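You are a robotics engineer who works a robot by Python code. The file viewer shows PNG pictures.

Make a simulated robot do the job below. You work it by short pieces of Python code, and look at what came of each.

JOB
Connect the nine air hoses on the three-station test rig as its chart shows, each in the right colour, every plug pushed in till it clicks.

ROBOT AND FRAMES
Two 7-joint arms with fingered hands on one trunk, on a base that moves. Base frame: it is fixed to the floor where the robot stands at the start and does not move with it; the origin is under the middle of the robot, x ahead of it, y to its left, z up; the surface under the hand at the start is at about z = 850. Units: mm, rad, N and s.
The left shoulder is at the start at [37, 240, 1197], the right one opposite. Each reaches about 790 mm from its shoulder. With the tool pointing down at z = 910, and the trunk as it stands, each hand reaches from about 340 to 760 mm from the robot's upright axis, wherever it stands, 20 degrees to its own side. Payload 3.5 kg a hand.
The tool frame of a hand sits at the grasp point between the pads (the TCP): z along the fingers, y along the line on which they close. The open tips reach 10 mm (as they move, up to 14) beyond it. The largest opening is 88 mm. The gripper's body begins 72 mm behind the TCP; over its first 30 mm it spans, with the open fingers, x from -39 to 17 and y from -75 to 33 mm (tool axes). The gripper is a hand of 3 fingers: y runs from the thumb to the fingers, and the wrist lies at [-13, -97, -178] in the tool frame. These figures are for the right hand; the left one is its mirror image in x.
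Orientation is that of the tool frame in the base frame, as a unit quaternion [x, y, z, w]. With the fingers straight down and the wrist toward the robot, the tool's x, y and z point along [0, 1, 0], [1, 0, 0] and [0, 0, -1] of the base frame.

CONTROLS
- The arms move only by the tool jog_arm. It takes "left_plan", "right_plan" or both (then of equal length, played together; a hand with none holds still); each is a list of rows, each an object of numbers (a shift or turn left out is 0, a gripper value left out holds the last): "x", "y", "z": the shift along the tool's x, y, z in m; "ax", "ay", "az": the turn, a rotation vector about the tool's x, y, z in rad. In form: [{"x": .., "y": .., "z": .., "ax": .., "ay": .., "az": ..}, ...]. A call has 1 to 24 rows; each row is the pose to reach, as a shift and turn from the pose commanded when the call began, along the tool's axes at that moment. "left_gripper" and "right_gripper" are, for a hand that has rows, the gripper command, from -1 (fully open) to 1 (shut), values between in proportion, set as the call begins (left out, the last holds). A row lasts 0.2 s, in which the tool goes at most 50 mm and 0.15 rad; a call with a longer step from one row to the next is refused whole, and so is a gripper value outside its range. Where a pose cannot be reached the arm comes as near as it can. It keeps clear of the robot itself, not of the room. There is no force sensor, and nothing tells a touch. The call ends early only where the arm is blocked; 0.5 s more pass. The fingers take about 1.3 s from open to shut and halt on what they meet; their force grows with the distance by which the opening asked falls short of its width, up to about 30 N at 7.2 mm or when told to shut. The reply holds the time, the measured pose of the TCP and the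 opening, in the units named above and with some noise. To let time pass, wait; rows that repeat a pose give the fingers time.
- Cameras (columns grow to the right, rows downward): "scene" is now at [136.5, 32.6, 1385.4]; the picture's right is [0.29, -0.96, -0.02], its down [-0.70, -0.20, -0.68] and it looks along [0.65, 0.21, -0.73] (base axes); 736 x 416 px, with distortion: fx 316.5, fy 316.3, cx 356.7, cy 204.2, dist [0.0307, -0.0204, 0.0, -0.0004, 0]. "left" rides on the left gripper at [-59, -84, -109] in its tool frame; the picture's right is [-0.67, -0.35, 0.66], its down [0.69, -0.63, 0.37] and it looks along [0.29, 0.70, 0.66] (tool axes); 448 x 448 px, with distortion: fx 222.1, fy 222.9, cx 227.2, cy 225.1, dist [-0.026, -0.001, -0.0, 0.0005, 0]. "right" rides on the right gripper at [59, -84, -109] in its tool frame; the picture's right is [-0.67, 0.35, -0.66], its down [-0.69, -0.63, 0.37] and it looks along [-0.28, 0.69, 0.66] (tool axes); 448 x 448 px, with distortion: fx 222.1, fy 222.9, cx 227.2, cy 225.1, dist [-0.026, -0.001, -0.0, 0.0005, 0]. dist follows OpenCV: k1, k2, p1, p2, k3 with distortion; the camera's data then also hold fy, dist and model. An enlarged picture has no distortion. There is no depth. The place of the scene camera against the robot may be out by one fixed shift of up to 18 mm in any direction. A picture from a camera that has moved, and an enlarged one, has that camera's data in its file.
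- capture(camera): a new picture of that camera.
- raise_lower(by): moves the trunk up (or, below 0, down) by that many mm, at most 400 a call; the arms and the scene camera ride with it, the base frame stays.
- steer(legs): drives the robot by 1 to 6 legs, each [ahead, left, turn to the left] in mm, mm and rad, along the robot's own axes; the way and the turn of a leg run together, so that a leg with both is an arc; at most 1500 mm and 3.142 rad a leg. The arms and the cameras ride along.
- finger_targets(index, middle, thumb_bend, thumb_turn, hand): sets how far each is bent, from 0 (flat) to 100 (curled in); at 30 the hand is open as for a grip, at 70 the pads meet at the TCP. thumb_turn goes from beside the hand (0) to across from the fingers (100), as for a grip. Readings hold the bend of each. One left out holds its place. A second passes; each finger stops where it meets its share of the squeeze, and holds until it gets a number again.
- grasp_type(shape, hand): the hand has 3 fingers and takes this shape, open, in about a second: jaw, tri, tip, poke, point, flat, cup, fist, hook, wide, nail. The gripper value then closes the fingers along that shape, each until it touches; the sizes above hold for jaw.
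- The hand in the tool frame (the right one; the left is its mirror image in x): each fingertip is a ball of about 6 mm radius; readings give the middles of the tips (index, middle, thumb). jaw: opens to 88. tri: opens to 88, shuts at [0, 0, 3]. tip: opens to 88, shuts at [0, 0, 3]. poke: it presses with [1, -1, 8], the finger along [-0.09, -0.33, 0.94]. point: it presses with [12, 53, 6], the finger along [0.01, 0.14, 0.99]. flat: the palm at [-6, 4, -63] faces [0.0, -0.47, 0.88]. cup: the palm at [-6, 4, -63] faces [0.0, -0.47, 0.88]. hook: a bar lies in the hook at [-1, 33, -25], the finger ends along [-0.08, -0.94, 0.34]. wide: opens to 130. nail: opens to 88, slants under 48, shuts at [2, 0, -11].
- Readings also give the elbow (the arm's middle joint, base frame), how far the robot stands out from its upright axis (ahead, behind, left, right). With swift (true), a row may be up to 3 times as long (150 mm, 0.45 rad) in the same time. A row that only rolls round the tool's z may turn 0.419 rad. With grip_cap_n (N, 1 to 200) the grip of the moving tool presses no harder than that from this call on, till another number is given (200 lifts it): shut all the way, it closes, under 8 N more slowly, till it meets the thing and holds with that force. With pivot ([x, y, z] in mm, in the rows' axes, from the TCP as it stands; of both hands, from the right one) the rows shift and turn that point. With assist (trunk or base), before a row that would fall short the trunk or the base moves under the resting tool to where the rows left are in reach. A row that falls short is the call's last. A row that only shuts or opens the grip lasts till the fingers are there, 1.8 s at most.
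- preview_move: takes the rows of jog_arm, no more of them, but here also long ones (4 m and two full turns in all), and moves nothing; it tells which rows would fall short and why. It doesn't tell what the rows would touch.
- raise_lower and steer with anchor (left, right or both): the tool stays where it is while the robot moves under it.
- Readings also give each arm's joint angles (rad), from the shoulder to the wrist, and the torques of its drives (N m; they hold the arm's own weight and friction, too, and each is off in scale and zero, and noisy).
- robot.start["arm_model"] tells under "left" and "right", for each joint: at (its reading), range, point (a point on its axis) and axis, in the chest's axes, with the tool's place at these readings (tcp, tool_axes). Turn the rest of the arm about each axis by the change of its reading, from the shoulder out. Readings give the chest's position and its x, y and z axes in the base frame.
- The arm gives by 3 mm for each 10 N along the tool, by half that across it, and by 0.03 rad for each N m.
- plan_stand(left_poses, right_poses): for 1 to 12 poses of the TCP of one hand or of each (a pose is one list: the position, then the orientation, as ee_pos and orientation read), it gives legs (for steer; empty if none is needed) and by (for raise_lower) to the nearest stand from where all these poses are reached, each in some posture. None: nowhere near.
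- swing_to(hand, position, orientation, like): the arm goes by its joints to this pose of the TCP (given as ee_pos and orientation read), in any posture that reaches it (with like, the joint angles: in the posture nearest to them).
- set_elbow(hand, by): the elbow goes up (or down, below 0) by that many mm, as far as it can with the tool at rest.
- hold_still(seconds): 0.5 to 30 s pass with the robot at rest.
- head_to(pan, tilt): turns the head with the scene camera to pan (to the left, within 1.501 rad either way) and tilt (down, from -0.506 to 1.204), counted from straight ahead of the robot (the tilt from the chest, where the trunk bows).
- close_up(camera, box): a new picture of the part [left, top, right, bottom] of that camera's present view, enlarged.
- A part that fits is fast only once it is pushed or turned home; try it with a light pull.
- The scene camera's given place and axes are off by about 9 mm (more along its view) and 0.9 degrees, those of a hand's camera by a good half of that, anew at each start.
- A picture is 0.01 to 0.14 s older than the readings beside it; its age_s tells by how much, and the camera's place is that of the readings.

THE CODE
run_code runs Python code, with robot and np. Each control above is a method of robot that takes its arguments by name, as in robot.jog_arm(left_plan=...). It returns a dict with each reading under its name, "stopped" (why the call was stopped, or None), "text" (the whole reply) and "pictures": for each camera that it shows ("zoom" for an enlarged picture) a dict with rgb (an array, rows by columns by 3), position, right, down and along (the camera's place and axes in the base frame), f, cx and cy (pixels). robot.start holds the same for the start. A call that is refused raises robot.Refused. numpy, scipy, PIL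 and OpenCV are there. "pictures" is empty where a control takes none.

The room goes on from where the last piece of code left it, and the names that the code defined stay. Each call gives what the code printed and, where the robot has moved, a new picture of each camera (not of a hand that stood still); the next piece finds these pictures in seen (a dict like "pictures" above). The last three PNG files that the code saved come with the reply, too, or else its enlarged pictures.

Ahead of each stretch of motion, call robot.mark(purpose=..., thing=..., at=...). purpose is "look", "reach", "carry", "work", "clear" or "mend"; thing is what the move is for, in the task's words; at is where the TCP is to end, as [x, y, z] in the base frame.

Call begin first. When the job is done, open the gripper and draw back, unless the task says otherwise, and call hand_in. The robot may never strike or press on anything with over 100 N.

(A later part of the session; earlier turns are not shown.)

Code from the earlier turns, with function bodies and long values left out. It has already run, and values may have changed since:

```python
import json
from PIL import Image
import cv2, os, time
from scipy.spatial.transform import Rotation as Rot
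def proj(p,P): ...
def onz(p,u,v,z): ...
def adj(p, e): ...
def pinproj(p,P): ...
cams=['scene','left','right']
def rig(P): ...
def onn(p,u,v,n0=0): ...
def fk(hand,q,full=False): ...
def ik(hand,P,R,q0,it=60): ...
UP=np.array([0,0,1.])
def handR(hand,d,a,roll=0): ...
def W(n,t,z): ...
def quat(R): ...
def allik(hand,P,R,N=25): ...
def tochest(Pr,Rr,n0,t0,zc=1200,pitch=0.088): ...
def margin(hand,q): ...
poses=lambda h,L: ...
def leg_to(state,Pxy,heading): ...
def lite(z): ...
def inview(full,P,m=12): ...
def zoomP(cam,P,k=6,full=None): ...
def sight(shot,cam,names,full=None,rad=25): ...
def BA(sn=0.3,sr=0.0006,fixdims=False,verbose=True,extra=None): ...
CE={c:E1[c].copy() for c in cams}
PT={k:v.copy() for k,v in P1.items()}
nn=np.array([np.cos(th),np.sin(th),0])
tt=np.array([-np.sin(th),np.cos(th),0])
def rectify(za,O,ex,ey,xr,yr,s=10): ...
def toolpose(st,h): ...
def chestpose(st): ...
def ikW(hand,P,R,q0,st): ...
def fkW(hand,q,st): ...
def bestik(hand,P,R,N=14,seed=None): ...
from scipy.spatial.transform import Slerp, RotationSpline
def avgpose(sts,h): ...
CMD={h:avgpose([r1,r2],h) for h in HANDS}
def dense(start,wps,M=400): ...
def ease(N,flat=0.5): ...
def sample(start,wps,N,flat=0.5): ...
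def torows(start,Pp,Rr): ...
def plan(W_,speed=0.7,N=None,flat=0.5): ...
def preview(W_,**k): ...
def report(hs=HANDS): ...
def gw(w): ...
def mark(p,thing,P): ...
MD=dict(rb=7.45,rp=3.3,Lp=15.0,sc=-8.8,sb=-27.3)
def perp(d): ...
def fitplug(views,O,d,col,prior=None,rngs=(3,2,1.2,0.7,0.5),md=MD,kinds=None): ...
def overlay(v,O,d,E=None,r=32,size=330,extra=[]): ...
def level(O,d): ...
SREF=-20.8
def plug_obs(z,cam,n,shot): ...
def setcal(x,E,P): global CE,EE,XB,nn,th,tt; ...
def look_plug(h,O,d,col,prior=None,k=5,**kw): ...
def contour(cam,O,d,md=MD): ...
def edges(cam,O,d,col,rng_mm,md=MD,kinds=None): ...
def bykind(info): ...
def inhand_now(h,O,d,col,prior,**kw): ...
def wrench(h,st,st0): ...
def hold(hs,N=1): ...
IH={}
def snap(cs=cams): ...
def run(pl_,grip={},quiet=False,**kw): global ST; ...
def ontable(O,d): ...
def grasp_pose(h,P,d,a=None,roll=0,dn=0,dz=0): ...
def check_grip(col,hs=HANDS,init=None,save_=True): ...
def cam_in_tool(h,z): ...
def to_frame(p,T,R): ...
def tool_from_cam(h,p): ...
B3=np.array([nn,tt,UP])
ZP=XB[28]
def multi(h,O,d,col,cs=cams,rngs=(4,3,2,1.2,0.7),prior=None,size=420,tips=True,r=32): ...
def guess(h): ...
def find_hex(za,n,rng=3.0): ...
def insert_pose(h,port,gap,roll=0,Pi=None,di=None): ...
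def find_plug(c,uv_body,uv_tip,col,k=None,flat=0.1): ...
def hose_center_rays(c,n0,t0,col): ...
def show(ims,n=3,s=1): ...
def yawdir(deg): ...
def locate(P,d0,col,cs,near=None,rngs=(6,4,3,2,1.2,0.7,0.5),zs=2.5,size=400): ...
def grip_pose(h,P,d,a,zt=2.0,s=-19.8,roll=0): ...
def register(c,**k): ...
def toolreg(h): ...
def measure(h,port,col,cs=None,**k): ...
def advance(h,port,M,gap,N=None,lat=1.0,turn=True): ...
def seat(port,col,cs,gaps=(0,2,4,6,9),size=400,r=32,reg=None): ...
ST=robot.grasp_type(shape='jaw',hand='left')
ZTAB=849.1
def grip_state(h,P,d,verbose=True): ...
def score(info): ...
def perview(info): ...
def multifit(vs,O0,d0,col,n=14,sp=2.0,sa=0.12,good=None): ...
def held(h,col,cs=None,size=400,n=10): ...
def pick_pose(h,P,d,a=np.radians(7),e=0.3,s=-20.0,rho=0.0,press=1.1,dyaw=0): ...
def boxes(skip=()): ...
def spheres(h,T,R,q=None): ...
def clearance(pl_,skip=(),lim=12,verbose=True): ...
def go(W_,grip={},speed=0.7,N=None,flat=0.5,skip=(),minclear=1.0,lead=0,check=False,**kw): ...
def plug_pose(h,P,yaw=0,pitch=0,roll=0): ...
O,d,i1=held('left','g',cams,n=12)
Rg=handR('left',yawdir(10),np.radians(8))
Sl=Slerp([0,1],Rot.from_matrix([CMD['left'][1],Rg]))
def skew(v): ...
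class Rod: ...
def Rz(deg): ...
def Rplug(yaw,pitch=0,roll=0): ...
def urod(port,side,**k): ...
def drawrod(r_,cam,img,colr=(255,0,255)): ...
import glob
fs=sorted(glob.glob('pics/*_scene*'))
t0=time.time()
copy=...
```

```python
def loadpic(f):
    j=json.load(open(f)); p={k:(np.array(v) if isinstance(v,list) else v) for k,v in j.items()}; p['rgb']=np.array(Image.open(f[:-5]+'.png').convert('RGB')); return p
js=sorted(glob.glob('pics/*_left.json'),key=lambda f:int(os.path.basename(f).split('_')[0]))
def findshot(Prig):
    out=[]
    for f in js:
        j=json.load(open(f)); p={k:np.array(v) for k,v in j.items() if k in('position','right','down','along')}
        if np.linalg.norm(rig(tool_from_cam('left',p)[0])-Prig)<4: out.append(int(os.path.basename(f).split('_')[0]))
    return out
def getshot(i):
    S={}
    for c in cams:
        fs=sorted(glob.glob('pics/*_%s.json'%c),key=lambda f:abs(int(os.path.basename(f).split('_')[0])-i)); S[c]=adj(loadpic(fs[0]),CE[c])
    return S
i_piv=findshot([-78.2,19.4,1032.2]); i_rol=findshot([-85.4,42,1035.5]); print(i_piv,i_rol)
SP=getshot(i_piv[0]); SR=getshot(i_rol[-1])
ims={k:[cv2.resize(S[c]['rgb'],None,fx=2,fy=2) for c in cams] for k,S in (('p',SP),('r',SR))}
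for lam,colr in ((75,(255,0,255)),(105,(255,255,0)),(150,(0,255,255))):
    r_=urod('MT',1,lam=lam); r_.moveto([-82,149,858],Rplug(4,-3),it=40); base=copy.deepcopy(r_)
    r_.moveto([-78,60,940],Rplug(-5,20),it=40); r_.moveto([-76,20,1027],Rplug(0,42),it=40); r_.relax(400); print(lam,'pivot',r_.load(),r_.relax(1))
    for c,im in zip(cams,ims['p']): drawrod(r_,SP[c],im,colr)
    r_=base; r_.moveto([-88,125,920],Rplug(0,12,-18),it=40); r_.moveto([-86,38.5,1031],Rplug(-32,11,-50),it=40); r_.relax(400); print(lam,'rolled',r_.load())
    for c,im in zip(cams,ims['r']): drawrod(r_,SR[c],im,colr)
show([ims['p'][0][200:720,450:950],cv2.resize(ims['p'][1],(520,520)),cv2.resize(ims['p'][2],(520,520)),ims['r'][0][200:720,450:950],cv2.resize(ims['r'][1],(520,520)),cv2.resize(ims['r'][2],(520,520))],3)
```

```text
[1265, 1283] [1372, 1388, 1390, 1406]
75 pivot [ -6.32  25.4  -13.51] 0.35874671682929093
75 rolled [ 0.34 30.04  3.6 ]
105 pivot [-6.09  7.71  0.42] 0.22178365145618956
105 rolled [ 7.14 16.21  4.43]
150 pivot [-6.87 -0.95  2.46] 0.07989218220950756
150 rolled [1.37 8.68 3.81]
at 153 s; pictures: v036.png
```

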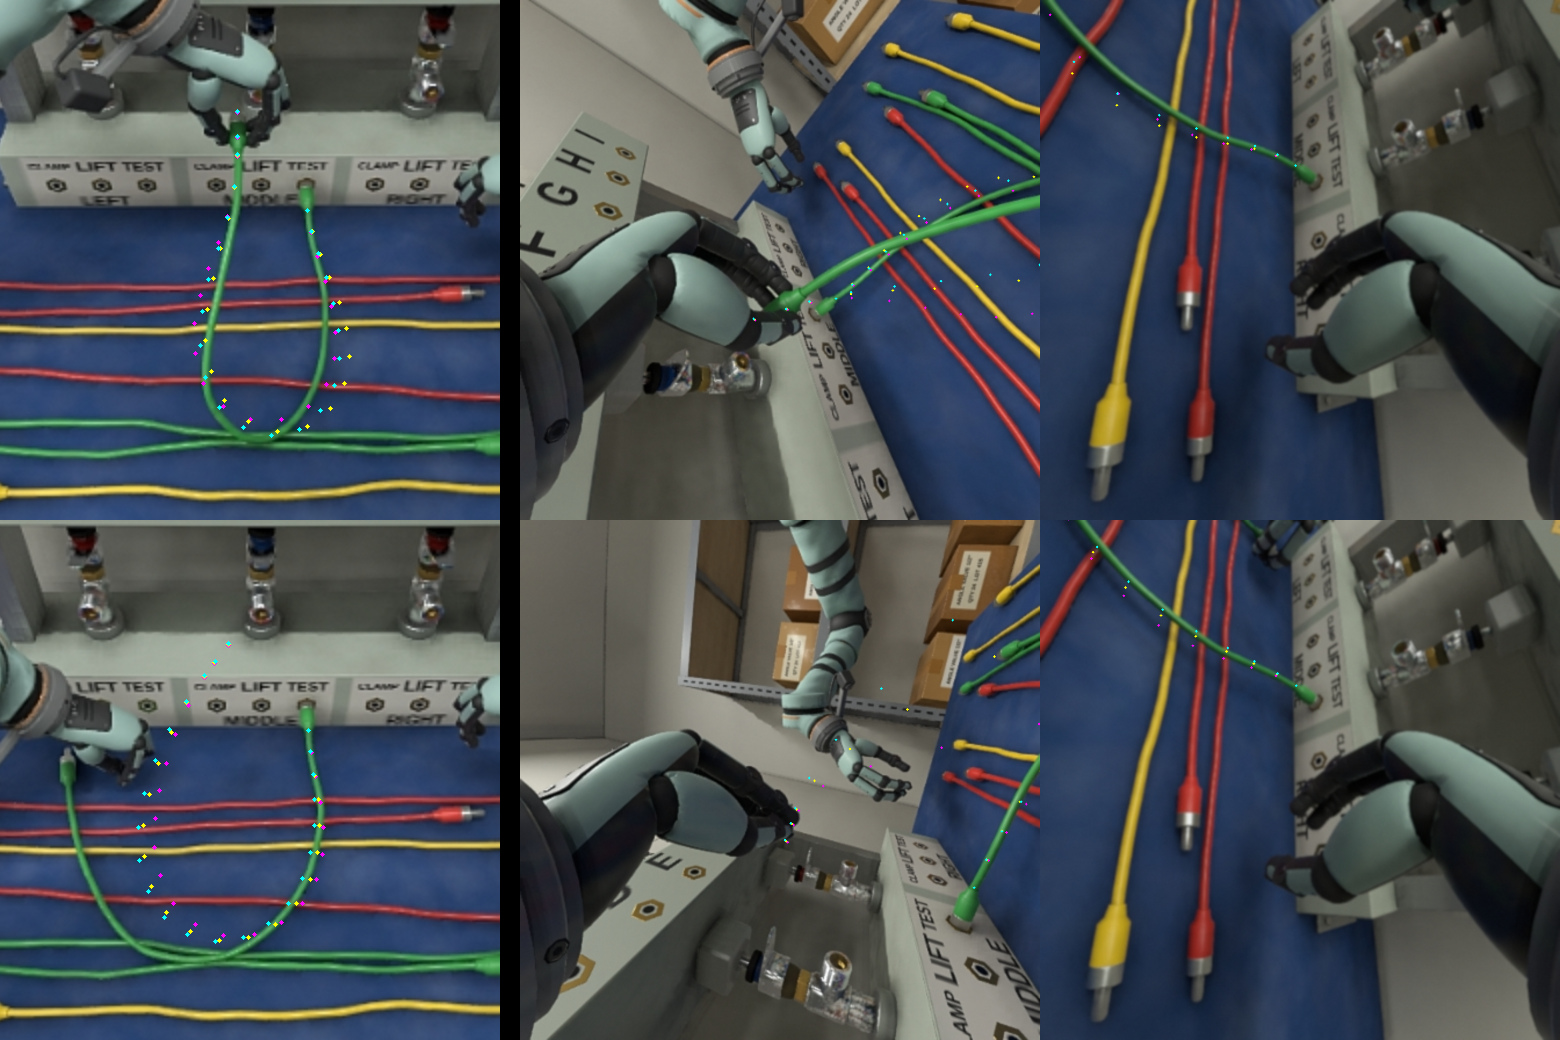

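```python
class Rod2(Rod):
    def terms(s,q):
        Q=q.as_matrix(); R=s.RA; Rs=[]
        for i in range(s.N+2): R=R@Q[i]; Rs.append(R)
        Rs=np.array(Rs); X=s.PA+np.r_[[np.zeros(3)],np.cumsum(Rs[:,:,0]*s.l[:,None],0)]; P=X[1:]; n=s.N+2
        F=np.zeros((n,3)); K=np.zeros((n,3,3)); F[:,2]-=s.m; En=s.m@P[:,2]
        kc=30.; pen=np.maximum(0,ZTAB/100+s.rad-P[:,2]); F[:,2]+=kc*pen; K[pen>0,2,2]+=kc; En+=0.5*kc*pen@pen
        pf=np.maximum(0,P[:,0]+0.03); F[:,0]-=kc*pf; K[pf>0,0,0]+=kc; En+=0.5*kc*pf@pf
        if s.anch is not None:
            dx=P[:,:2]-s.anch; mg=np.sqrt((dx**2).sum(1)+0.01**2); fm=s.mu*s.Nf; En+=fm@mg; F[:,:2]-=dx*(fm/mg)[:,None]; K[:,0,0]+=fm/mg; K[:,1,1]+=fm/mg
        Tq=np.zeros(3); Fh=np.zeros(3)
        if s.hold is not None:
            Pt,Rt=s.hold; e=np.array(Pt)/100-P[s.N]; Fh=150*e; F[s.N]+=Fh; K[s.N]+=150*np.eye(3); En+=75*e@e
            if Rt is not None: e=cv2.Rodrigues(Rt@Rs[s.N].T)[0].ravel(); Tq=100*e; En+=50*e@e
        if s.ring is not None:
            j,Pr,ax=s.ring; Mx=np.eye(3)-np.outer(ax,ax); e=Mx@(np.array(Pr)/100-P[j]); F[j]+=100*e; K[j]+=100*Mx; En+=50*e@e
        rv=q.as_rotvec(); En+=0.5*s.k@((rv**2)@[s.kt,1,1])
        return En,X,Rs,F,K,Tq,rv*[s.kt,1,1],kc*pen,Fh
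    def relax(s,it=40,c=0.05):
        n=s.N+2; low=np.tril(np.ones((n,n))); t_=s.terms(s.q); mx=0
        for _ in range(it):
            En,X,Rs,F,K,Tq,rv,Nf,Fh=t_; P=X[1:]; Rp=np.r_[[s.RA],Rs[:-1]]
            J=(-skew(P[:,None,:]-X[None,:-1,:])*low[:,:,None,None]).transpose(0,2,1,3).reshape(n,3,3*n)
            g=np.einsum('iak,ia->k',J,F).reshape(n,3); g[:s.N+1]+=Tq; g-=np.einsum('iab,ib->ia',Rp,rv)*s.k[:,None]
            Jf=J.reshape(3*n,3*n); H=Jf.T@((K+c*np.eye(3))@J).reshape(3*n,3*n)+np.diag(np.repeat(s.k,3))
            if s.hold is not None and s.hold[1] is not None:
                E_=np.tile(np.eye(3),n); E_[:,3*(s.N+1):]=0; H+=100*E_.T@E_
            dq=np.linalg.solve(H,g.ravel()).reshape(n,3); mx=np.abs(np.cumsum(dq,0)).max(); st=min(1,0.15/(mx+1e-12))
            for k in range(8):
                q2=Rot.from_rotvec(np.einsum('iba,ib->ia',Rp,dq*st))*s.q; t2=s.terms(q2)
                if t2[0]<En: break
                st*=0.4
            else: break
            s.q=q2; t_=t2
            if mx<3e-4: break
        _,s.X,s.Rs,_,_,s.Tq,_,Nf,s.Fh=t_; s.Nf=Nf if s.anch is None else 0.5*(Nf+s.Nf); s.anch=s.X[1:,:2].copy(); return mx
    def moveto(s,P,R,steps=10,it=25):
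        s.X,s.Rs=s.fk(); P0,R0=s.plug()
        for u in np.linspace(0,1,steps+1)[1:]:
            s.hold=(P0+(np.array(P)-P0)*u,None if R is None else Slerp([0,1],Rot.from_matrix([R0,R]))(u).as_matrix()); s.relax(it)
        for k in range(3): mx=s.relax(60)
        return mx
def urod(port,side,**k):
    c=rig(PT[port]); r_=Rod2([-36,c[1],c[2]],Rz(180),**k)
    rv=np.zeros((r_.N+2,3)); rv[4:r_.N-3,2]=-side*np.pi/(r_.N-7); r_.q=Rot.from_rotvec(rv); return r_
SR=getshot(i_rol[1])
ims={k:[cv2.resize(S[c]['rgb'],None,fx=2,fy=2) for c in cams] for k,S in (('p',SP),('r',SR))}
t0=time.time()
for lam,colr in ((120,(255,0,255)),(160,(255,255,0)),(220,(0,255,255))):
    r_=urod('MT',1,lam=lam); r_.moveto([-82,149,858],Rplug(4,-3)); base=copy.deepcopy(r_); print(lam,'table',r_.load())
    r_.moveto([-78,60,940],Rplug(-5,20)); mx=r_.moveto([-76,20,1027],Rplug(0,42)); print(lam,'pivot',r_.load(),mx)
    for c,im in zip(cams,ims['p']): drawrod(r_,SP[c],im,colr)
    r_=base; r_.moveto([-88,125,920],Rplug(0,12,-18)); r_.moveto([-86,38.5,1031],Rplug(-28,13,-50)); print(lam,'rolled',r_.load(),round(time.time()-t0))
    for c,im in zip(cams,ims['r']): drawrod(r_,SR[c],im,colr)
show([ims['p'][0][200:720,450:950],cv2.resize(ims['p'][1],(520,520)),cv2.resize(ims['p'][2],(520,520)),ims['r'][0][200:720,450:950],cv2.resize(ims['r'][1],(520,520)),cv2.resize(ims['r'][2],(520,520))],3)
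```

```text
120 table [-4.52  3.76 -0.13]
120 pivot [-9.18  1.46  1.6 ] 0.0002721114765460556
120 rolled [-0.12 10.28  4.37] 1
160 table [-2.39  2.51 -0.2 ]
160 pivot [-8.   -2.14  1.98] 0.00019788328414457678
160 rolled [-1.02  5.86  4.66] 2
220 table [-1.8   2.03 -0.29]
220 pivot [-7.94 -3.9   2.19] 0.0002707574778721256
220 rolled [-0.92  2.69  4.7 ] 3
at 153 s; pictures: v037.png
```

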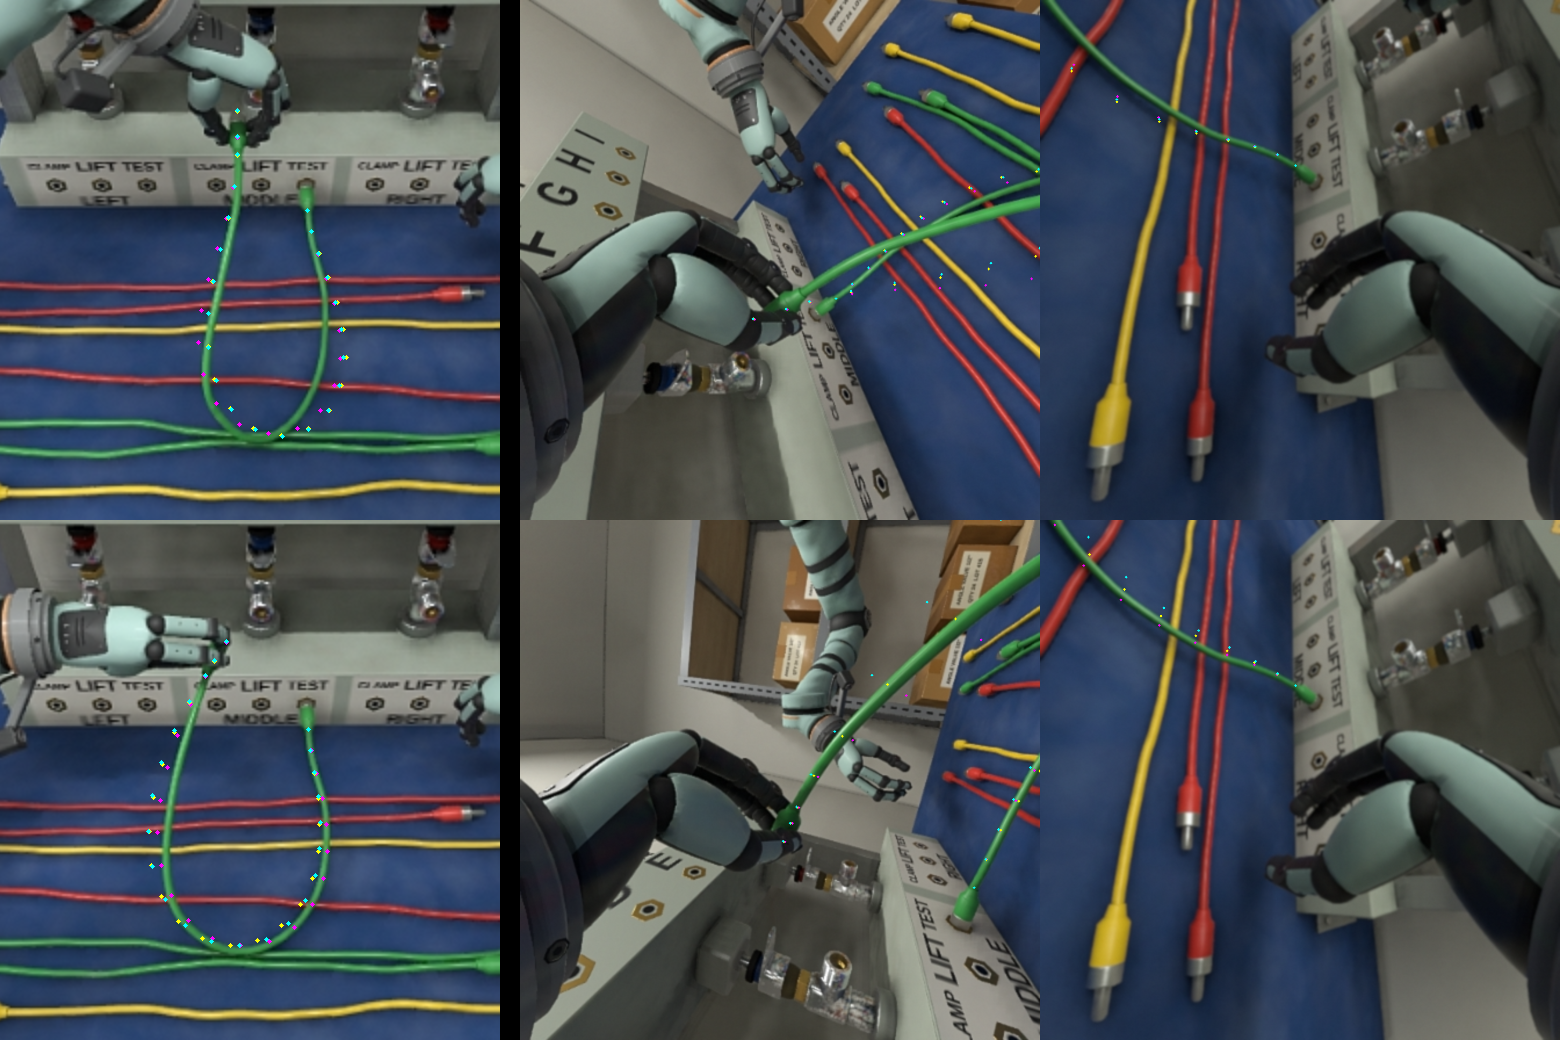

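```python
LAM=135
r0=urod('MT',1,lam=LAM); r0.moveto([-70,195,858],Rplug(10,-3)); print('table',r0.load())
r_=copy.deepcopy(r0)
for P in ([-75,150,900],[-78,90,970],[-75,20,1040],[-50,-50,1112]):
    r_.moveto(P,Rplug(0,0)); f_=copy.deepcopy(r_); f_.moveto(P,None); f_.relax(200); f_.relax(200); d_=f_.plug()[1][:,0]
    print(P,'level',r_.load(),'force',r_.Fh*100,'free dir yaw %.0f pitch %.0f'%(np.degrees(np.arctan2(d_[1],d_[0])),np.degrees(np.arcsin(d_[2]))))
top=copy.deepcopy(r_)
for pit in (0,10,20,30,40):
    tip=np.array([0,-55,1121.]); R_=Rplug(0,pit); r_.moveto(tip-R_[:,0]*35.5,R_); print('pitch',pit,r_.load())
for rl in (30,60,-30):
    r_=copy.deepcopy(top); r_.moveto([-35,-55,1121],Rplug(0,0,rl)); print('roll',rl,r_.load())
r_=copy.deepcopy(top); r_.moveto([-21,-55,1121],Rplug(0,0)); print((r_.X[::2]*100).round().tolist())
for dz,dt in ((0,0),(-10,5),(-20,10),(-30,10)):
    r_=copy.deepcopy(top); r_.moveto([-35,-55,1121],Rplug(0,0)); r_.ring=(r_.N-5,[-155,-55+dt,1121+dz],np.array([1.,0,0]))
    for k in range(6): r_.relax(60)
    print('ring',dz,dt,r_.load())
```

```text
table [-2.16  3.18 -0.2 ]
[-75, 150, 900] level [-2.76  5.76  0.39] force [ -9.52 -77.47 121.29] free dir yaw -7 pitch 20
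[-78, 90, 970] level [-5.32  7.51  1.84] force [  4.1  -88.58 119.1 ] free dir yaw -26 pitch 35
[-75, 20, 1040] level [-4.88  8.08  3.76] force [ 29.87 -74.7  119.64] free dir yaw -40 pitch 32
[-50, -50, 1112] level [-3.13  9.34  5.54] force [ 43.67 -55.01 134.85] free dir yaw 3 pitch 29
pitch 0 [-3.28  9.19  5.62]
pitch 10 [-4.64  6.9   5.37]
pitch 20 [-6.12  4.68  5.01]
pitch 30 [-7.8   2.11  4.54]
pitch 40 [-9.6 -0.   3.9]
roll 30 [-2.72  8.71  4.72]
roll 60 [-2.15  8.35  3.81]
roll -30 [-3.86  9.77  6.51]
[[-36.0, -48.0, 885.0], [-88.0, -51.0, 878.0], [-140.0, -51.0, 871.0], [-191.0, -44.0, 881.0], [-226.0, -32.0, 918.0], [-231.0, -24.0, 969.0], [-211.0, -24.0, 1017.0], [-176.0, -31.0, 1057.0], [-135.0, -41.0, 1087.0], [-88.0, -50.0, 1110.0], [-37.0, -55.0, 1120.0], [-1.0, -55.0, 1120.0]]
ring 0 0 [-1.61 -4.87  5.93]
ring -10 5 [-2.5  -1.    5.89]
ring -20 10 [-3.48  2.97  5.8 ]
ring -30 10 [-2.93  6.99  5.71]
at 153 s; pictures: none, as the robot has not moved
```

```python
def multifit(vs,O0,d0,col,n=6,sp=1.5,sa=0.08,axis=None):
    prior=lambda O,d:np.r_[(O+d*SREF-O0-d0*SREF)/5,(d-d0)/0.3]
    rg=np.random.default_rng(1); a_,b_=perp(d0); res=[]; P0_=O0+d0*SREF
    def one(P,d,rngs=(2.5,1.5,0.8,0.5)):
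        r_=fitplug(vs,P-d*SREF,d,col,rngs=rngs,prior=prior); res.append((score(r_[2]),r_)); return r_
    one(P0_,d0)
    if axis is not None:
        for an in (0.14,-0.14)+((0.3,-0.3,0.5,-0.5) if n>=8 else ()): one(P0_,Rot.from_rotvec(axis*an).apply(d0))
    for i in range(n):
        bo,bd=max(res,key=lambda r_:r_[0])[1][:2]; k=1 if i%2==0 else 0.5
        d=bd+(a_*rg.normal()+b_*rg.normal())*sa*k; one(bo+bd*SREF+rg.normal(size=3)*sp*k,d/np.linalg.norm(d))
    return max(res,key=lambda r_:r_[0])[1]
def held(h,col,cs=None,size=400,n=4,nmax=4):
    cs=cs or [h,'scene']; O0,d0=guess(h)
    cs=[c for c in cs if inview(adj(seen[c],CE[c]),O0-d0*12,20)]
    zs=[zoomP(c,O0-d0*10,k=4 if c==h else (6 if c=='scene' or np.linalg.norm(O0-seen[c]['position'])>260 else 4)) for c in cs]
    reg={c:register(c,near=O0,nmax=nmax,verbose=False) for c in cs}
    T,R=toolreg(h); O0=T+R@(IH[h][0]-IH[h][1]*SREF); d0=R@IH[h][1]
    vs=[adj(z,reg[c]) for z,c in zip(zs,cs)]
    O,d,info=multifit(vs,O0,d0,col,n=n,axis=R[:,1])
    print(h,'holds at',rig(O+d*SREF),'yaw %.1f pitch %.1f'%(np.degrees(np.arctan2(d@tt,d@nn)),np.degrees(np.arcsin(d[2]))),'inl',dict(zip(cs,perview(info))),'w',ST[h+'_width'])
    grip_state(h,O+d*SREF,d)
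    return O,d,[overlay(v,O,d,size=size)*1.35 for v in vs]
ca=adj(seen['left'],CE['left']); P=onz(ca,254,358,ZP+1); d0=onz(ca,227,385,ZP+1)-P; d0/=np.linalg.norm(d0)
PF,dF3,ims,info=locate(P,d0,'g',['left','scene'])
g=pick_pose('left',PF,dF3,a=np.radians(13),e=0.3,s=-20.0)
T0,R0=CMD['left']
go({'left':[(T0+UP*13+tt*6,R0),(g[0]+UP*25-tt*5,g[1]),g]},grip={'left':gw(27)},N=8)
PF,dF3,ims,info=locate(PF,dF3,'g',['left','scene'],rngs=(3,2,1.2,0.7,0.5)); L,side,up=grip_state('left',PF,dF3); show(ims)
```

```text
plug at [-70.46 199.36 857.84] yaw 12.5 pitch -2.4 inl 186 / 213
left at [-70.4 199.9 860. ] off [-0.1  0.7  0.1] [-0.  -0.2 -0.2] w 26.1 q [ 0.63  0.74 -0.47  1.54  1.67 -1.38 -0.57] elbow [-373.  412. 1016.]
plug at [-70.31 199.39 857.77] yaw 12.2 pitch -3.3 inl 129 / 155
   in tool [-1.  -0.6  3.2] [ 0.97 -0.    0.24] | s [-24.9 -10.2 -20. ] side [ 19.3  20.1 -19.9] above [-0.7  2.3  1.1] e=0.7 heights [ 8.2 10.4  9.7]
at 155 s; pictures: scene, left, v038.png
```

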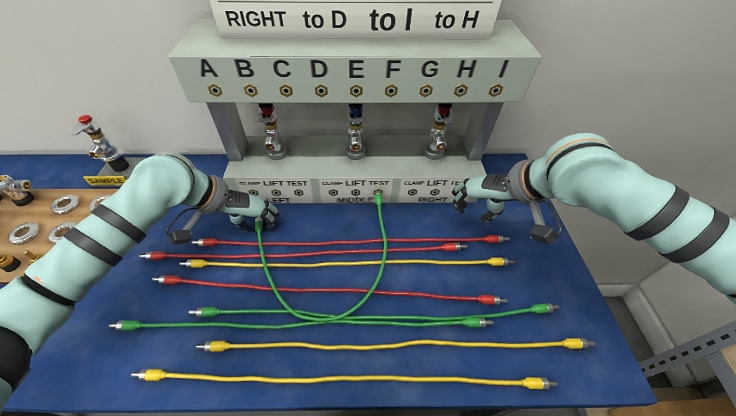

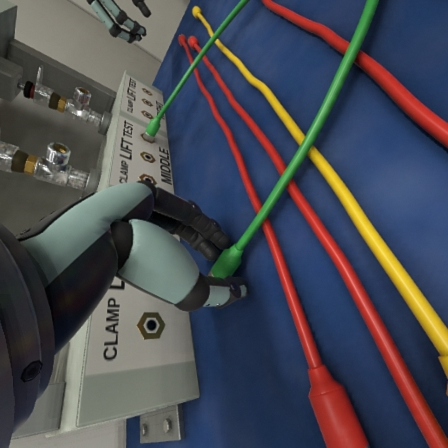

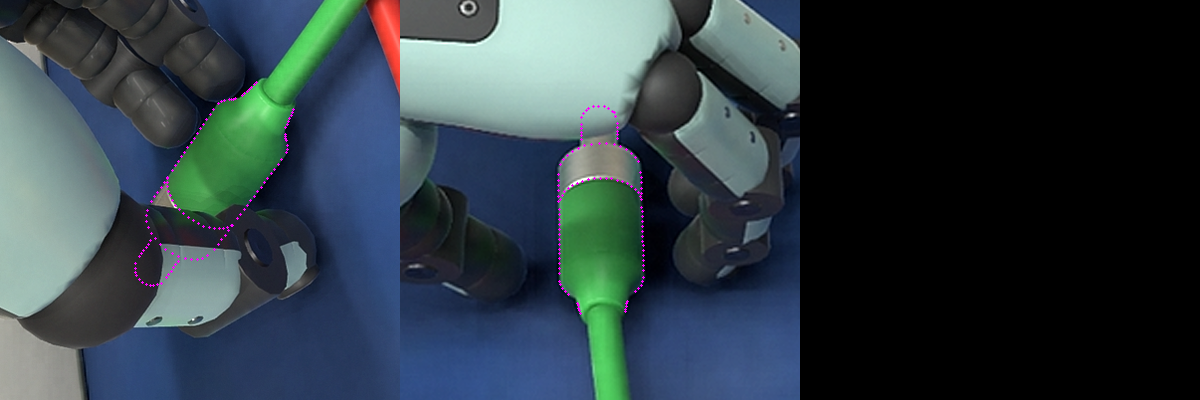

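```python
import inspect
mark('reach','green hose plug for port F',CMD['left'][0])
REF={'left':dict(ST)}
run(hold(['left'],2),grip={'left':1},grip_cap_n=17)
O,d,ims=held('left','g',['left','scene'],n=6)
show(ims,len(ims))
```

```text
left at [-69.  199.1 861.8] off [ 1.3 -0.1  1.9] [-0.1 -0.2 -0.3] w 7.4 q [ 0.63  0.74 -0.47  1.54  1.67 -1.38 -0.57] elbow [-373.  410. 1017.]
left holds at [-70.33 200.66 857.69] yaw 9.5 pitch -3.7 inl {'left': 46, 'scene': 44} w 7.4
   in tool [-0.9 -2.9  4.3] [0.97 0.05 0.25] | s [-24.7 -10.1 -20.9] side [ 10.8  11.5 -10. ] above [-1.   3.8  0.9] e=0.9 heights [ 7.8 11.7  9.6]
at 157 s; pictures: scene, left, v039.png
```

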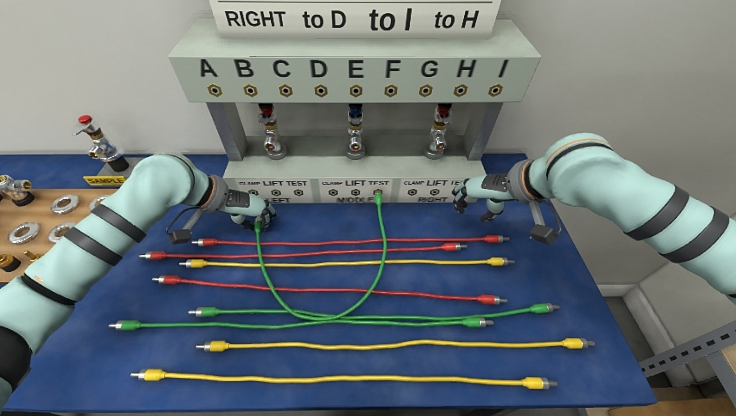

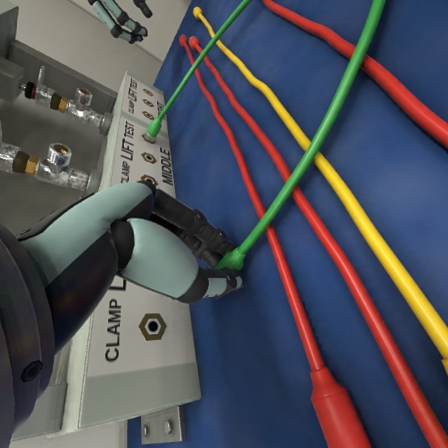

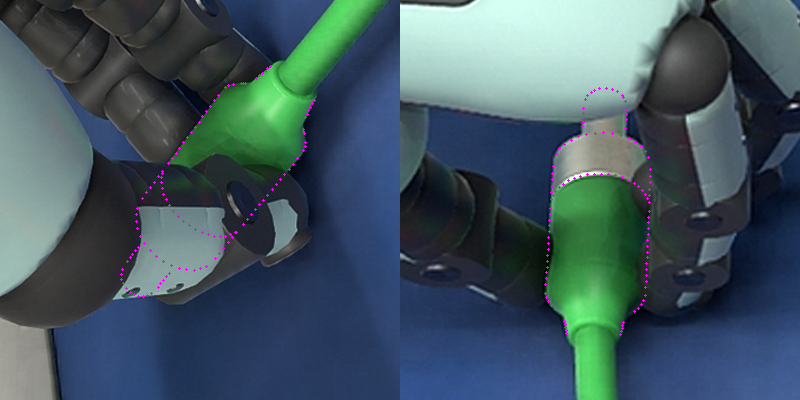

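```python
def pdir(yaw,pitch): return yawdir(yaw)*np.cos(np.radians(pitch))+UP*np.sin(np.radians(pitch))
def tip_pose(h,port,back,yaw=0,pitch=0,roll=0,dz=0,dt=0):
    tip=PT[port]-nn*back+UP*dz+tt*dt
    return plug_pose(h,tip-pdir(yaw,pitch)*(MD['Lp']-SREF),yaw,pitch,roll)
h='left'
wp=[plug_pose(h,W(-74,190,890),7,3),plug_pose(h,W(-78,125,1005),3,14),plug_pose(h,W(-70,10,1092),0,19),tip_pose(h,'F',12,0,16,dz=-1)]
pl_=plan({h:wp},0.6); print(len(pl_[h][0]),clearance(pl_))
mark('carry','green hose plug to port F',wp[-1][0])
go({h:wp},speed=0.6)
M=measure(h,'F','g',['left','scene'],n=8)
show(M['ims'],len(M['ims']))
```

```text
17 21.310043202460633
left at [ -49.3  -57.  1115. ] off [-1.9  0.8  0.7] [ 0.  -0.5 -0.2] w 6.9 q [ 1.32  0.42 -0.66  1.61  1.48 -1.56 -0.04] elbow [-243.  267. 1138.]
left holds at [ -47.05  -55.3  1109.67] yaw 4.4 pitch 10.9 inl {'left': 46, 'scene': 33} w 6.9
   in tool [-0.7 -2.4  4.7] [ 0.94 -0.04  0.34] | s [-23.7 -12.1 -20.4] side [11.3 12.1 -9.1] above [0.1 5.1 2.9] e=2.4 heights [260.4 267.6 263.2]
   F tip [-12.29   2.39  -4.49] collar [-26.69   1.28  -7.27] | tcp off [-1.29  0.2  -0.25]
at 161 s; pictures: scene, left, v040.png
```

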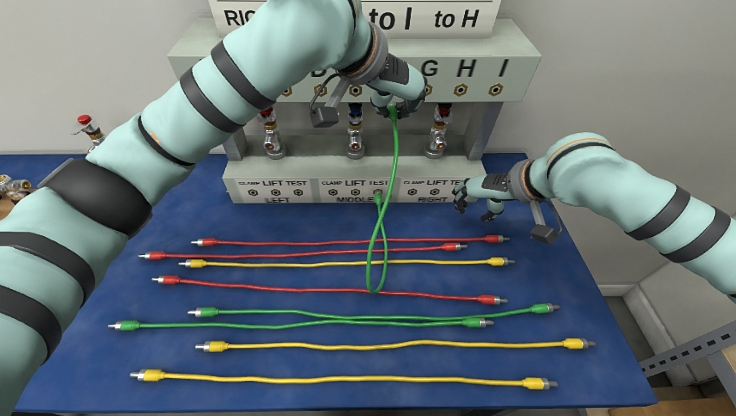

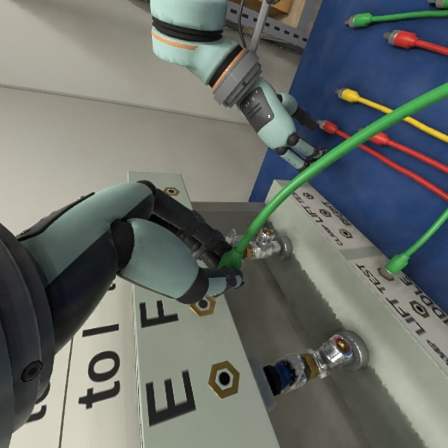

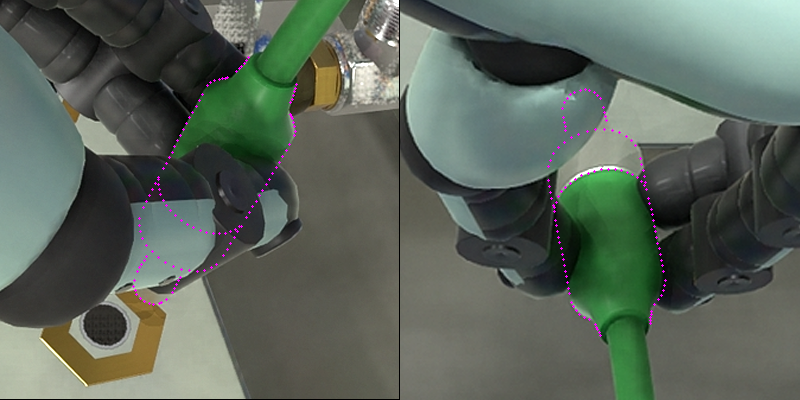

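```python
def tipmove(h,port,M,steps):
    """steps: (depth of the tip past the face, yaw, pitch); returns commanded waypoints"""
    O,d=M['O'],M['d']; tip=O+d*MD['Lp']; T0,R0=CMD[h]; out=[]
    for st_ in steps:
        dep,yw,pt=st_[:3]; dd=pdir(yw,pt); ax=np.cross(d,dd); Q=Rot.from_rotvec(ax).as_matrix()
        tgt=PT[port]+nn*dep+(UP*st_[3] if len(st_)>3 else 0)
        out.append((T0+(np.eye(3)-Q)@(tip-M['T'])+(tgt-tip),Q@R0))
    return out
h='left'
mark('work','green hose plug into port F',tipmove(h,'F',M,[(9,0,1)])[0][0])
REF['left']=dict(ST)
go({h:tipmove(h,'F',M,[(-3,0,9),(3.5,0,7),(9,0,1)])},N=7,flat=0.7)
M=measure(h,'F','g',['left','scene'],n=8)
print(wrench(h,ST,REF[h]))
show(M['ims'],len(M['ims']))
```

```text
clearance: [(11.8, ('left', 'tip', 'beam'), 7)]
left at [ -30.5  -59.5 1128.3] off [-4.2 -2.   3.2] [-0.   0.1 -0.5] w 6.0 q [ 1.43  0.37 -0.62  1.3   1.76 -1.63 -0.2 ] elbow [-234.  244. 1169.]
left holds at [ -37.83  -53.68 1124.41] yaw 1.4 pitch 1.9 inl {'left': 34, 'scene': 20} w 6.0
   in tool [-5.8 -4.5  0.8] [ 0.95 -0.06  0.32] | s [-18.6  -6.3 -18. ] side [12.5 14.9 -6.5] above [-2.8  2.7  0.1] e=-0.4 heights [272.9 279.  275.3]
   F tip [-2.36  2.17  4.71] collar [-17.05   1.81   4.22] | tcp off [-6.58 -0.86  2.13]
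(array([-12.32,   1.43,  -0.82]), array([-0.71, -0.6 ,  0.09]))
at 164 s; pictures: scene, left, v041.png
```

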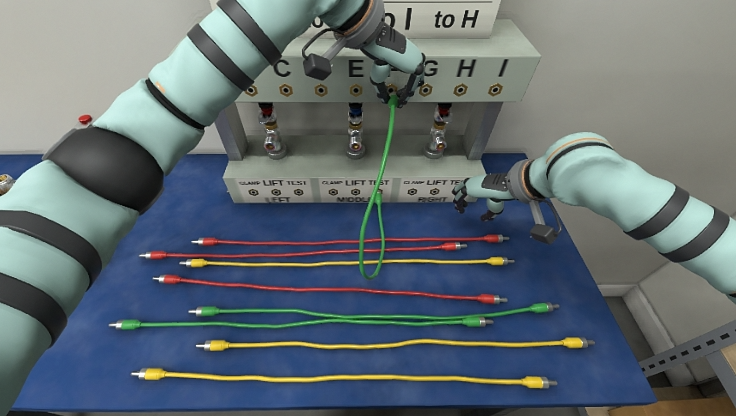

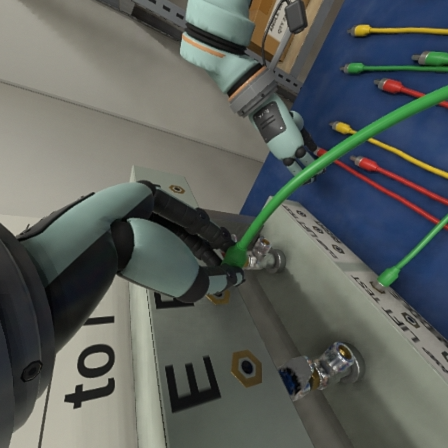

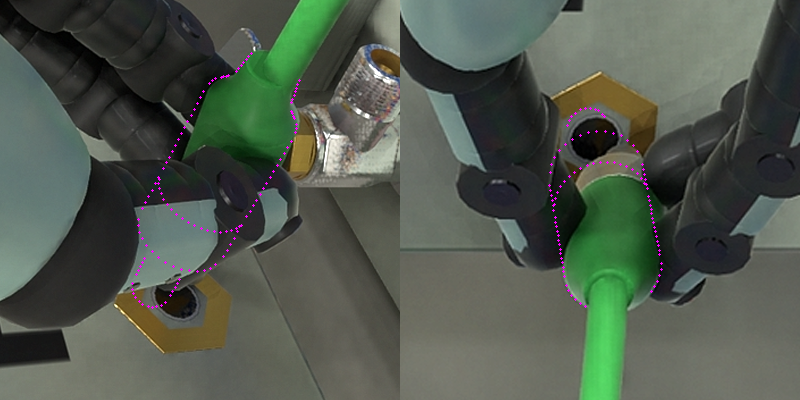

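```python
snap()
cs=['left','scene','right']
Pq=PT['F']-nn*25
cs=[c for c in cs if inview(adj(seen[c],CE[c]),Pq,20)]; print(cs)
reg={c:register(c,near=PT['F'],nmax=5,verbose=True) for c in cs}
vs=[adj(zoomP(c,Pq,k=4 if c=='left' else 6),reg[c]) for c in cs]
res=[]
for pit in (-10,-20,-30,-40):
    for dz in (-3,2):
        d0=pdir(0,pit); P0=PT['F']-nn*33+UP*dz
        O,d,info=fitplug(vs,P0-d0*SREF,d0,'g',rngs=(5,3,2,1.2,0.7,0.5))
        res.append((info['inl'],O,d)); print(pit,dz,info['inl'],B3@(O+d*SREF-PT['F']),np.degrees(np.arctan2(d@tt,d@nn)).round(1),np.degrees(np.arcsin(d[2])).round(1),'tip',B3@(O+d*14.7-PT['F']))
_,O,d=max(res,key=lambda r:r[0])
grip_state('left',O+d*SREF,d)
show([overlay(v,O,d,size=500)*1.35 for v in vs],len(vs))
```

```text
['left', 'scene']
   reg left [('E', 41, (-0.3, 1.8)), ('I', 44, (1.9, 2.1)), ('MT', 34, (-0.2, 4.2)), ('ML', 51, (-0.7, 4.0)), ('RC', 51, (0.4, 4.1))] e [ 1.52 -0.56 -0.61] [-0.04  0.05  0.05] res 0.05
   reg scene [('F', 23, (-0.3, -0.4)), ('E', 54, (-0.3, -0.3)), ('G', 50, (-0.4, -0.3)), ('D', 54, (-0.2, -0.3)), ('H', 54, (-0.5, -0.3))] e [-0.02 -0.2   0.22] [ 0.02 -0.03 -0.01] res 0.07
-10 -3 62 [-35.05  -0.63   0.58] -7.2 -7.6 tip [-0.14 -5.06 -4.11]
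-10 2 64 [-35.05  -0.62   0.58] -7.2 -7.6 tip [-0.14 -5.06 -4.09]
-20 -3 32 [-34.9   -0.46   0.04] -4.2 -15.6 tip [-0.8  -2.97 -9.5 ]
-20 2 65 [-35.    -0.64   0.58] -7.3 -7.6 tip [-0.1  -5.09 -4.14]
-30 -3 32 [-34.1   -0.86  -1.04] -9.7 -25.0 tip [ -2.4   -6.29 -16.07]
-30 2 29 [-37.47   0.51   1.62] -0.7 -17.3 tip [-3.58  0.13 -8.96]
-40 -3 37 [-34.4   -0.59  -1.88] -4.0 -41.2 tip [ -7.77  -2.46 -25.28]
-40 2 22 [-26.09  -3.81  -3.85] -16.5 -32.8 tip [  2.5 -12.3 -23.1]
   in tool [-6.3 -2.3  4. ] [0.88 0.09 0.47] | s [-17.6  -6.2 -20.3] side [ 9.8  9.9 -9.2] above [1.5 9.1 3. ] e=3.6 heights [273.1 279.2 275.5]
at 164 s; pictures: v042.png
```

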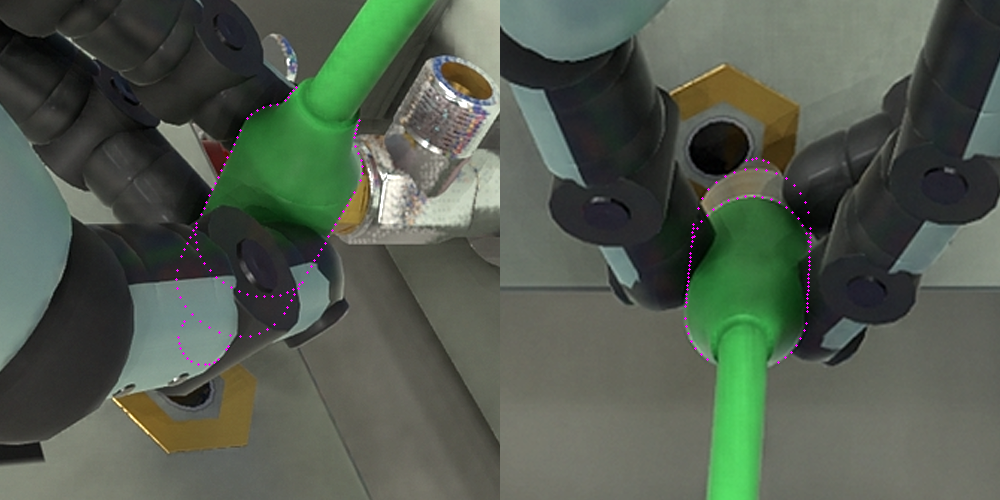

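```python
OCC=[]
def finger_caps(h,T=None,R=None):
    if T is None: T,R=toolreg(h)
    tp=np.array(ST[h+'_fingertips']); out=[]
    for i,p in enumerate(tp):
        b=np.array([0,0.62 if i<2 else -0.55,-0.8]); b/=np.linalg.norm(b)
        for u,r_ in ((0,6.3),(4,6.8),(8,7.2),(12,7.5),(16,7.7),(20,8),(25,8.3),(30,8.5)): out.append((T+R@(p+b*u),r_))
    return out
def occluded(C,X):
    m=np.zeros(len(X),bool); V=X-C; L=np.linalg.norm(V,axis=1); U=V/L[:,None]
    for c,r_ in OCC:
        s_=np.clip(U@(c-C),0,L); m|=np.linalg.norm(C+U*s_[:,None]-c,axis=1)<r_
    return m
if '_contour1' not in globals(): _contour1=contour
def contour(cam,O,d,md=MD):
    X,nr,K,sc=_contour1(cam,O,d,md)
    if OCC:
        k=~occluded(cam['position'],X); return X[k],nr[k],K[k],sc
    return X,nr,K,sc
OCC=finger_caps('left')
res=[]
for pit in (0,-10,-20):
    for yw in (-8,0,5):
        d0=pdir(yw,pit); P0=PT['F']-nn*35+UP*1
        O,d,info=fitplug(vs,P0-d0*SREF,d0,'g',rngs=(4,3,2,1.2,0.7,0.5))
        res.append((score(info),O,d)); print(pit,yw,round(score(info),1),info['n'],B3@(O+d*SREF-PT['F']),np.degrees(np.arctan2(d@tt,d@nn)).round(1),np.degrees(np.arcsin(d[2])).round(1),'tip',B3@(O+d*14.7-PT['F']))
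_,O,d=max(res,key=lambda r:r[0])
ims=[]
for v in vs:
    im=overlay(v,O,d,size=500); X,nr,K,sc=contour(v,O,d); c=pinproj(v,O+d*-8); s_=500/2/(32*sc)
    for cc,r_ in OCC:
        u=(pinproj(v,cc)-c+32*sc)*s_; cv2.circle(im,(int(u[0]),int(u[1])),int(r_*v['f']/((cc-v['position'])@v['along'])*s_),(255,255,0),1)
    ims.append(im*1.35)
show(ims,2)
```

```text
0 -8 51.7 71 [-35.11  -0.59   0.62] -7.4 -7.6 tip [-0.21 -5.09 -4.05]
0 0 41.2 73 [-35.01  -0.01   1.08] 4.7 2.3 tip [0.34 2.88 2.51]
0 5 37.2 71 [-34.6   -0.     1.07] 4.6 1.9 tip [0.77 2.82 2.22]
-10 -8 51.8 72 [-35.08  -0.6    0.62] -7.3 -7.6 tip [-0.18 -5.09 -4.07]
-10 0 51.8 72 [-35.08  -0.6    0.62] -7.3 -7.6 tip [-0.18 -5.09 -4.07]
-10 5 50.0 70 [-35.1   -0.59   0.62] -7.3 -7.6 tip [-0.2  -5.09 -4.06]
-20 -8 51.8 72 [-35.08  -0.6    0.62] -7.3 -7.6 tip [-0.18 -5.09 -4.07]
-20 0 50.8 72 [-35.08  -0.6    0.62] -7.4 -7.6 tip [-0.18 -5.1  -4.07]
-20 5 51.8 72 [-35.08  -0.59   0.62] -7.3 -7.6 tip [-0.18 -5.09 -4.07]
at 164 s; pictures: v043.png
```

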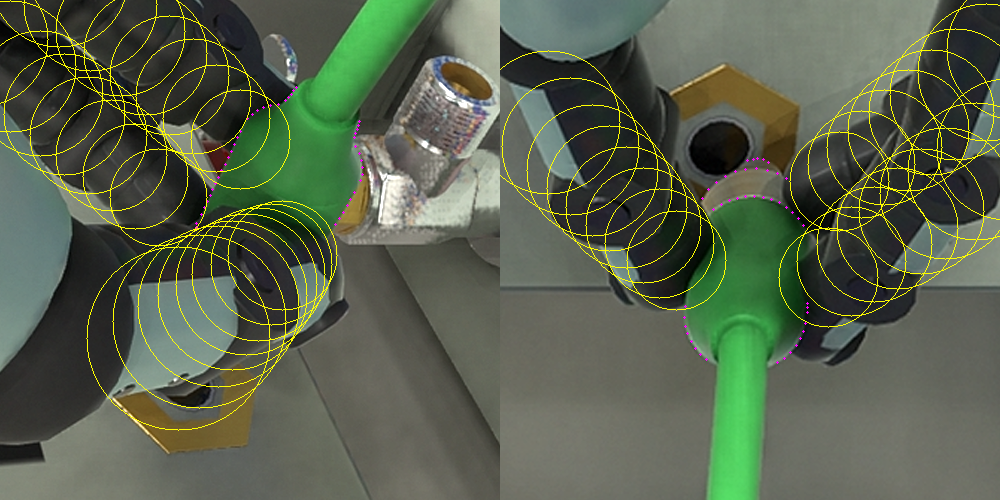

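```python
def multifit(vs,O0,d0,col,n=6,sp=1.5,sa=0.08,axis=None):
    prior=lambda O,d:np.r_[(O+d*SREF-O0-d0*SREF)/5,(d-d0)/0.3]
    rg=np.random.default_rng(1); a_,b_=perp(d0); res=[]; P0_=O0+d0*SREF
    def one(P,d,rngs=(3,2,1.2,0.7,0.5)):
        r_=fitplug(vs,P-d*SREF,d,col,rngs=rngs,prior=prior); res.append((score(r_[2]),r_)); return r_
    one(P0_,d0)
    if axis is not None:
        ax2=np.cross(axis,d0); ax2/=np.linalg.norm(ax2)
        for an in (0,0.17,-0.17)+((0.35,-0.35) if n>=8 else ()):
            for an2 in (0,0.12,-0.12):
                if an or an2: one(P0_,Rot.from_rotvec(axis*an+ax2*an2).apply(d0))
    for i in range(n):
        bo,bd=max(res,key=lambda r_:r_[0])[1][:2]; k=1 if i%2==0 else 0.5
        d=bd+(a_*rg.normal()+b_*rg.normal())*sa*k; one(bo+bd*SREF+rg.normal(size=3)*sp*k,d/np.linalg.norm(d))
    res.sort(key=lambda r_:-r_[0]); b=res[0][1]; tp=lambda r_:r_[0]+r_[1]*14.7
    alt=[(round(s_,1),(B3@(tp(r_)-tp(b))).round(1)) for s_,r_ in res if np.linalg.norm(tp(r_)-tp(b))>1.2]
    b[2]['score']=res[0][0]; b[2]['alt']=alt[0][0] if alt else 0
    print('   fit %.1f of %d; next other pose'%(res[0][0],b[2]['n']),alt[:1])
    return b
def held(h,col,cs=None,size=400,n=4,nmax=4):
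    global OCC
    cs=cs or [h,'scene']; O0,d0=guess(h)
    cs=[c for c in cs if inview(adj(seen[c],CE[c]),O0-d0*12,20)]
    zs=[zoomP(c,O0-d0*10,k=4 if c==h else (6 if c=='scene' or np.linalg.norm(O0-seen[c]['position'])>260 else 4)) for c in cs]
    reg={c:register(c,near=O0,nmax=nmax,verbose=False) for c in cs}
    T,R=toolreg(h); O0=T+R@(IH[h][0]-IH[h][1]*SREF); d0=R@IH[h][1]
    vs=[adj(z,reg[c]) for z,c in zip(zs,cs)]; LAST['vs']=vs; OCC=finger_caps(h,T,R)
    O,d,info=multifit(vs,O0,d0,col,n=n,axis=R[:,1]); LAST['info']=info
    print(h,'holds at',rig(O+d*SREF),'yaw %.1f pitch %.1f'%(np.degrees(np.arctan2(d@tt,d@nn)),np.degrees(np.arcsin(d[2]))),'inl',dict(zip(cs,perview(info))),'w',ST[h+'_width'])
    grip_state(h,O+d*SREF,d); OCC=[]
    return O,d,[overlay(v,O,d,size=size)*1.35 for v in vs]
LAST={}; OCC=[]
h='left'
Pi,di=IH[h]; T0,R0=CMD[h]
tipT=Pi+di*35.5; dcur=R0@di
Q=Rot.from_rotvec(np.cross(dcur,pdir(-1,-1))).as_matrix(); R1=Q@R0
T1=PT['F']-nn*3.5-R1@tipT-np.array([-1.3,0.2,-0.25])@B3
print(B3@(T1-T0),np.degrees(B3@Rot.from_matrix(Q).as_rotvec()))
mark('mend','green hose plug into port F',T1)
go({h:[(T0-nn*9+(T1-T0-nn*((T1-T0)@nn))*0.15,R0),(T1,R1)]},N=4,flat=0.7)
M=measure(h,'F','g',['left','scene'],n=8)
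print(wrench(h,ST,REF[h]))
show(M['ims'],len(M['ims']))
```

```text
[-7.47  1.02  3.13] [-0.01 -6.54  5.98]
left at [ -34.3  -57.2 1129.6] off [-0.5 -0.7  1.4] [ 0.4 -0.4 -0.1] w 0.0 q [ 1.39  0.41 -0.66  1.49  1.56 -1.58 -0.04] elbow [-239.  259. 1156.]
   fit 15.0 of 28; next other pose [(14.4, array([-1.5, -1.7,  1.7]))]
left holds at [ -35.82  -59.37 1124.41] yaw 15.2 pitch -0.2 inl {'left': 17, 'scene': 1} w 0.0
   in tool [-2.9  1.8  3.8] [ 0.87 -0.19  0.45] | s [-23.  -11.  -15.6] side [-2.8  6.9 -1.4] above [1.4 4.  6.3] e=4.3 heights [276.4 280.  281.4]
   F tip [-1.56  4.95  3.45] collar [-15.75   1.09   3.48] | tcp off [-1.38 -1.04  0.84]
(array([-0.67,  0.98, -1.21]), array([-0.31, -0.24,  0.02]))
at 166 s; pictures: scene, left, v044.png
```

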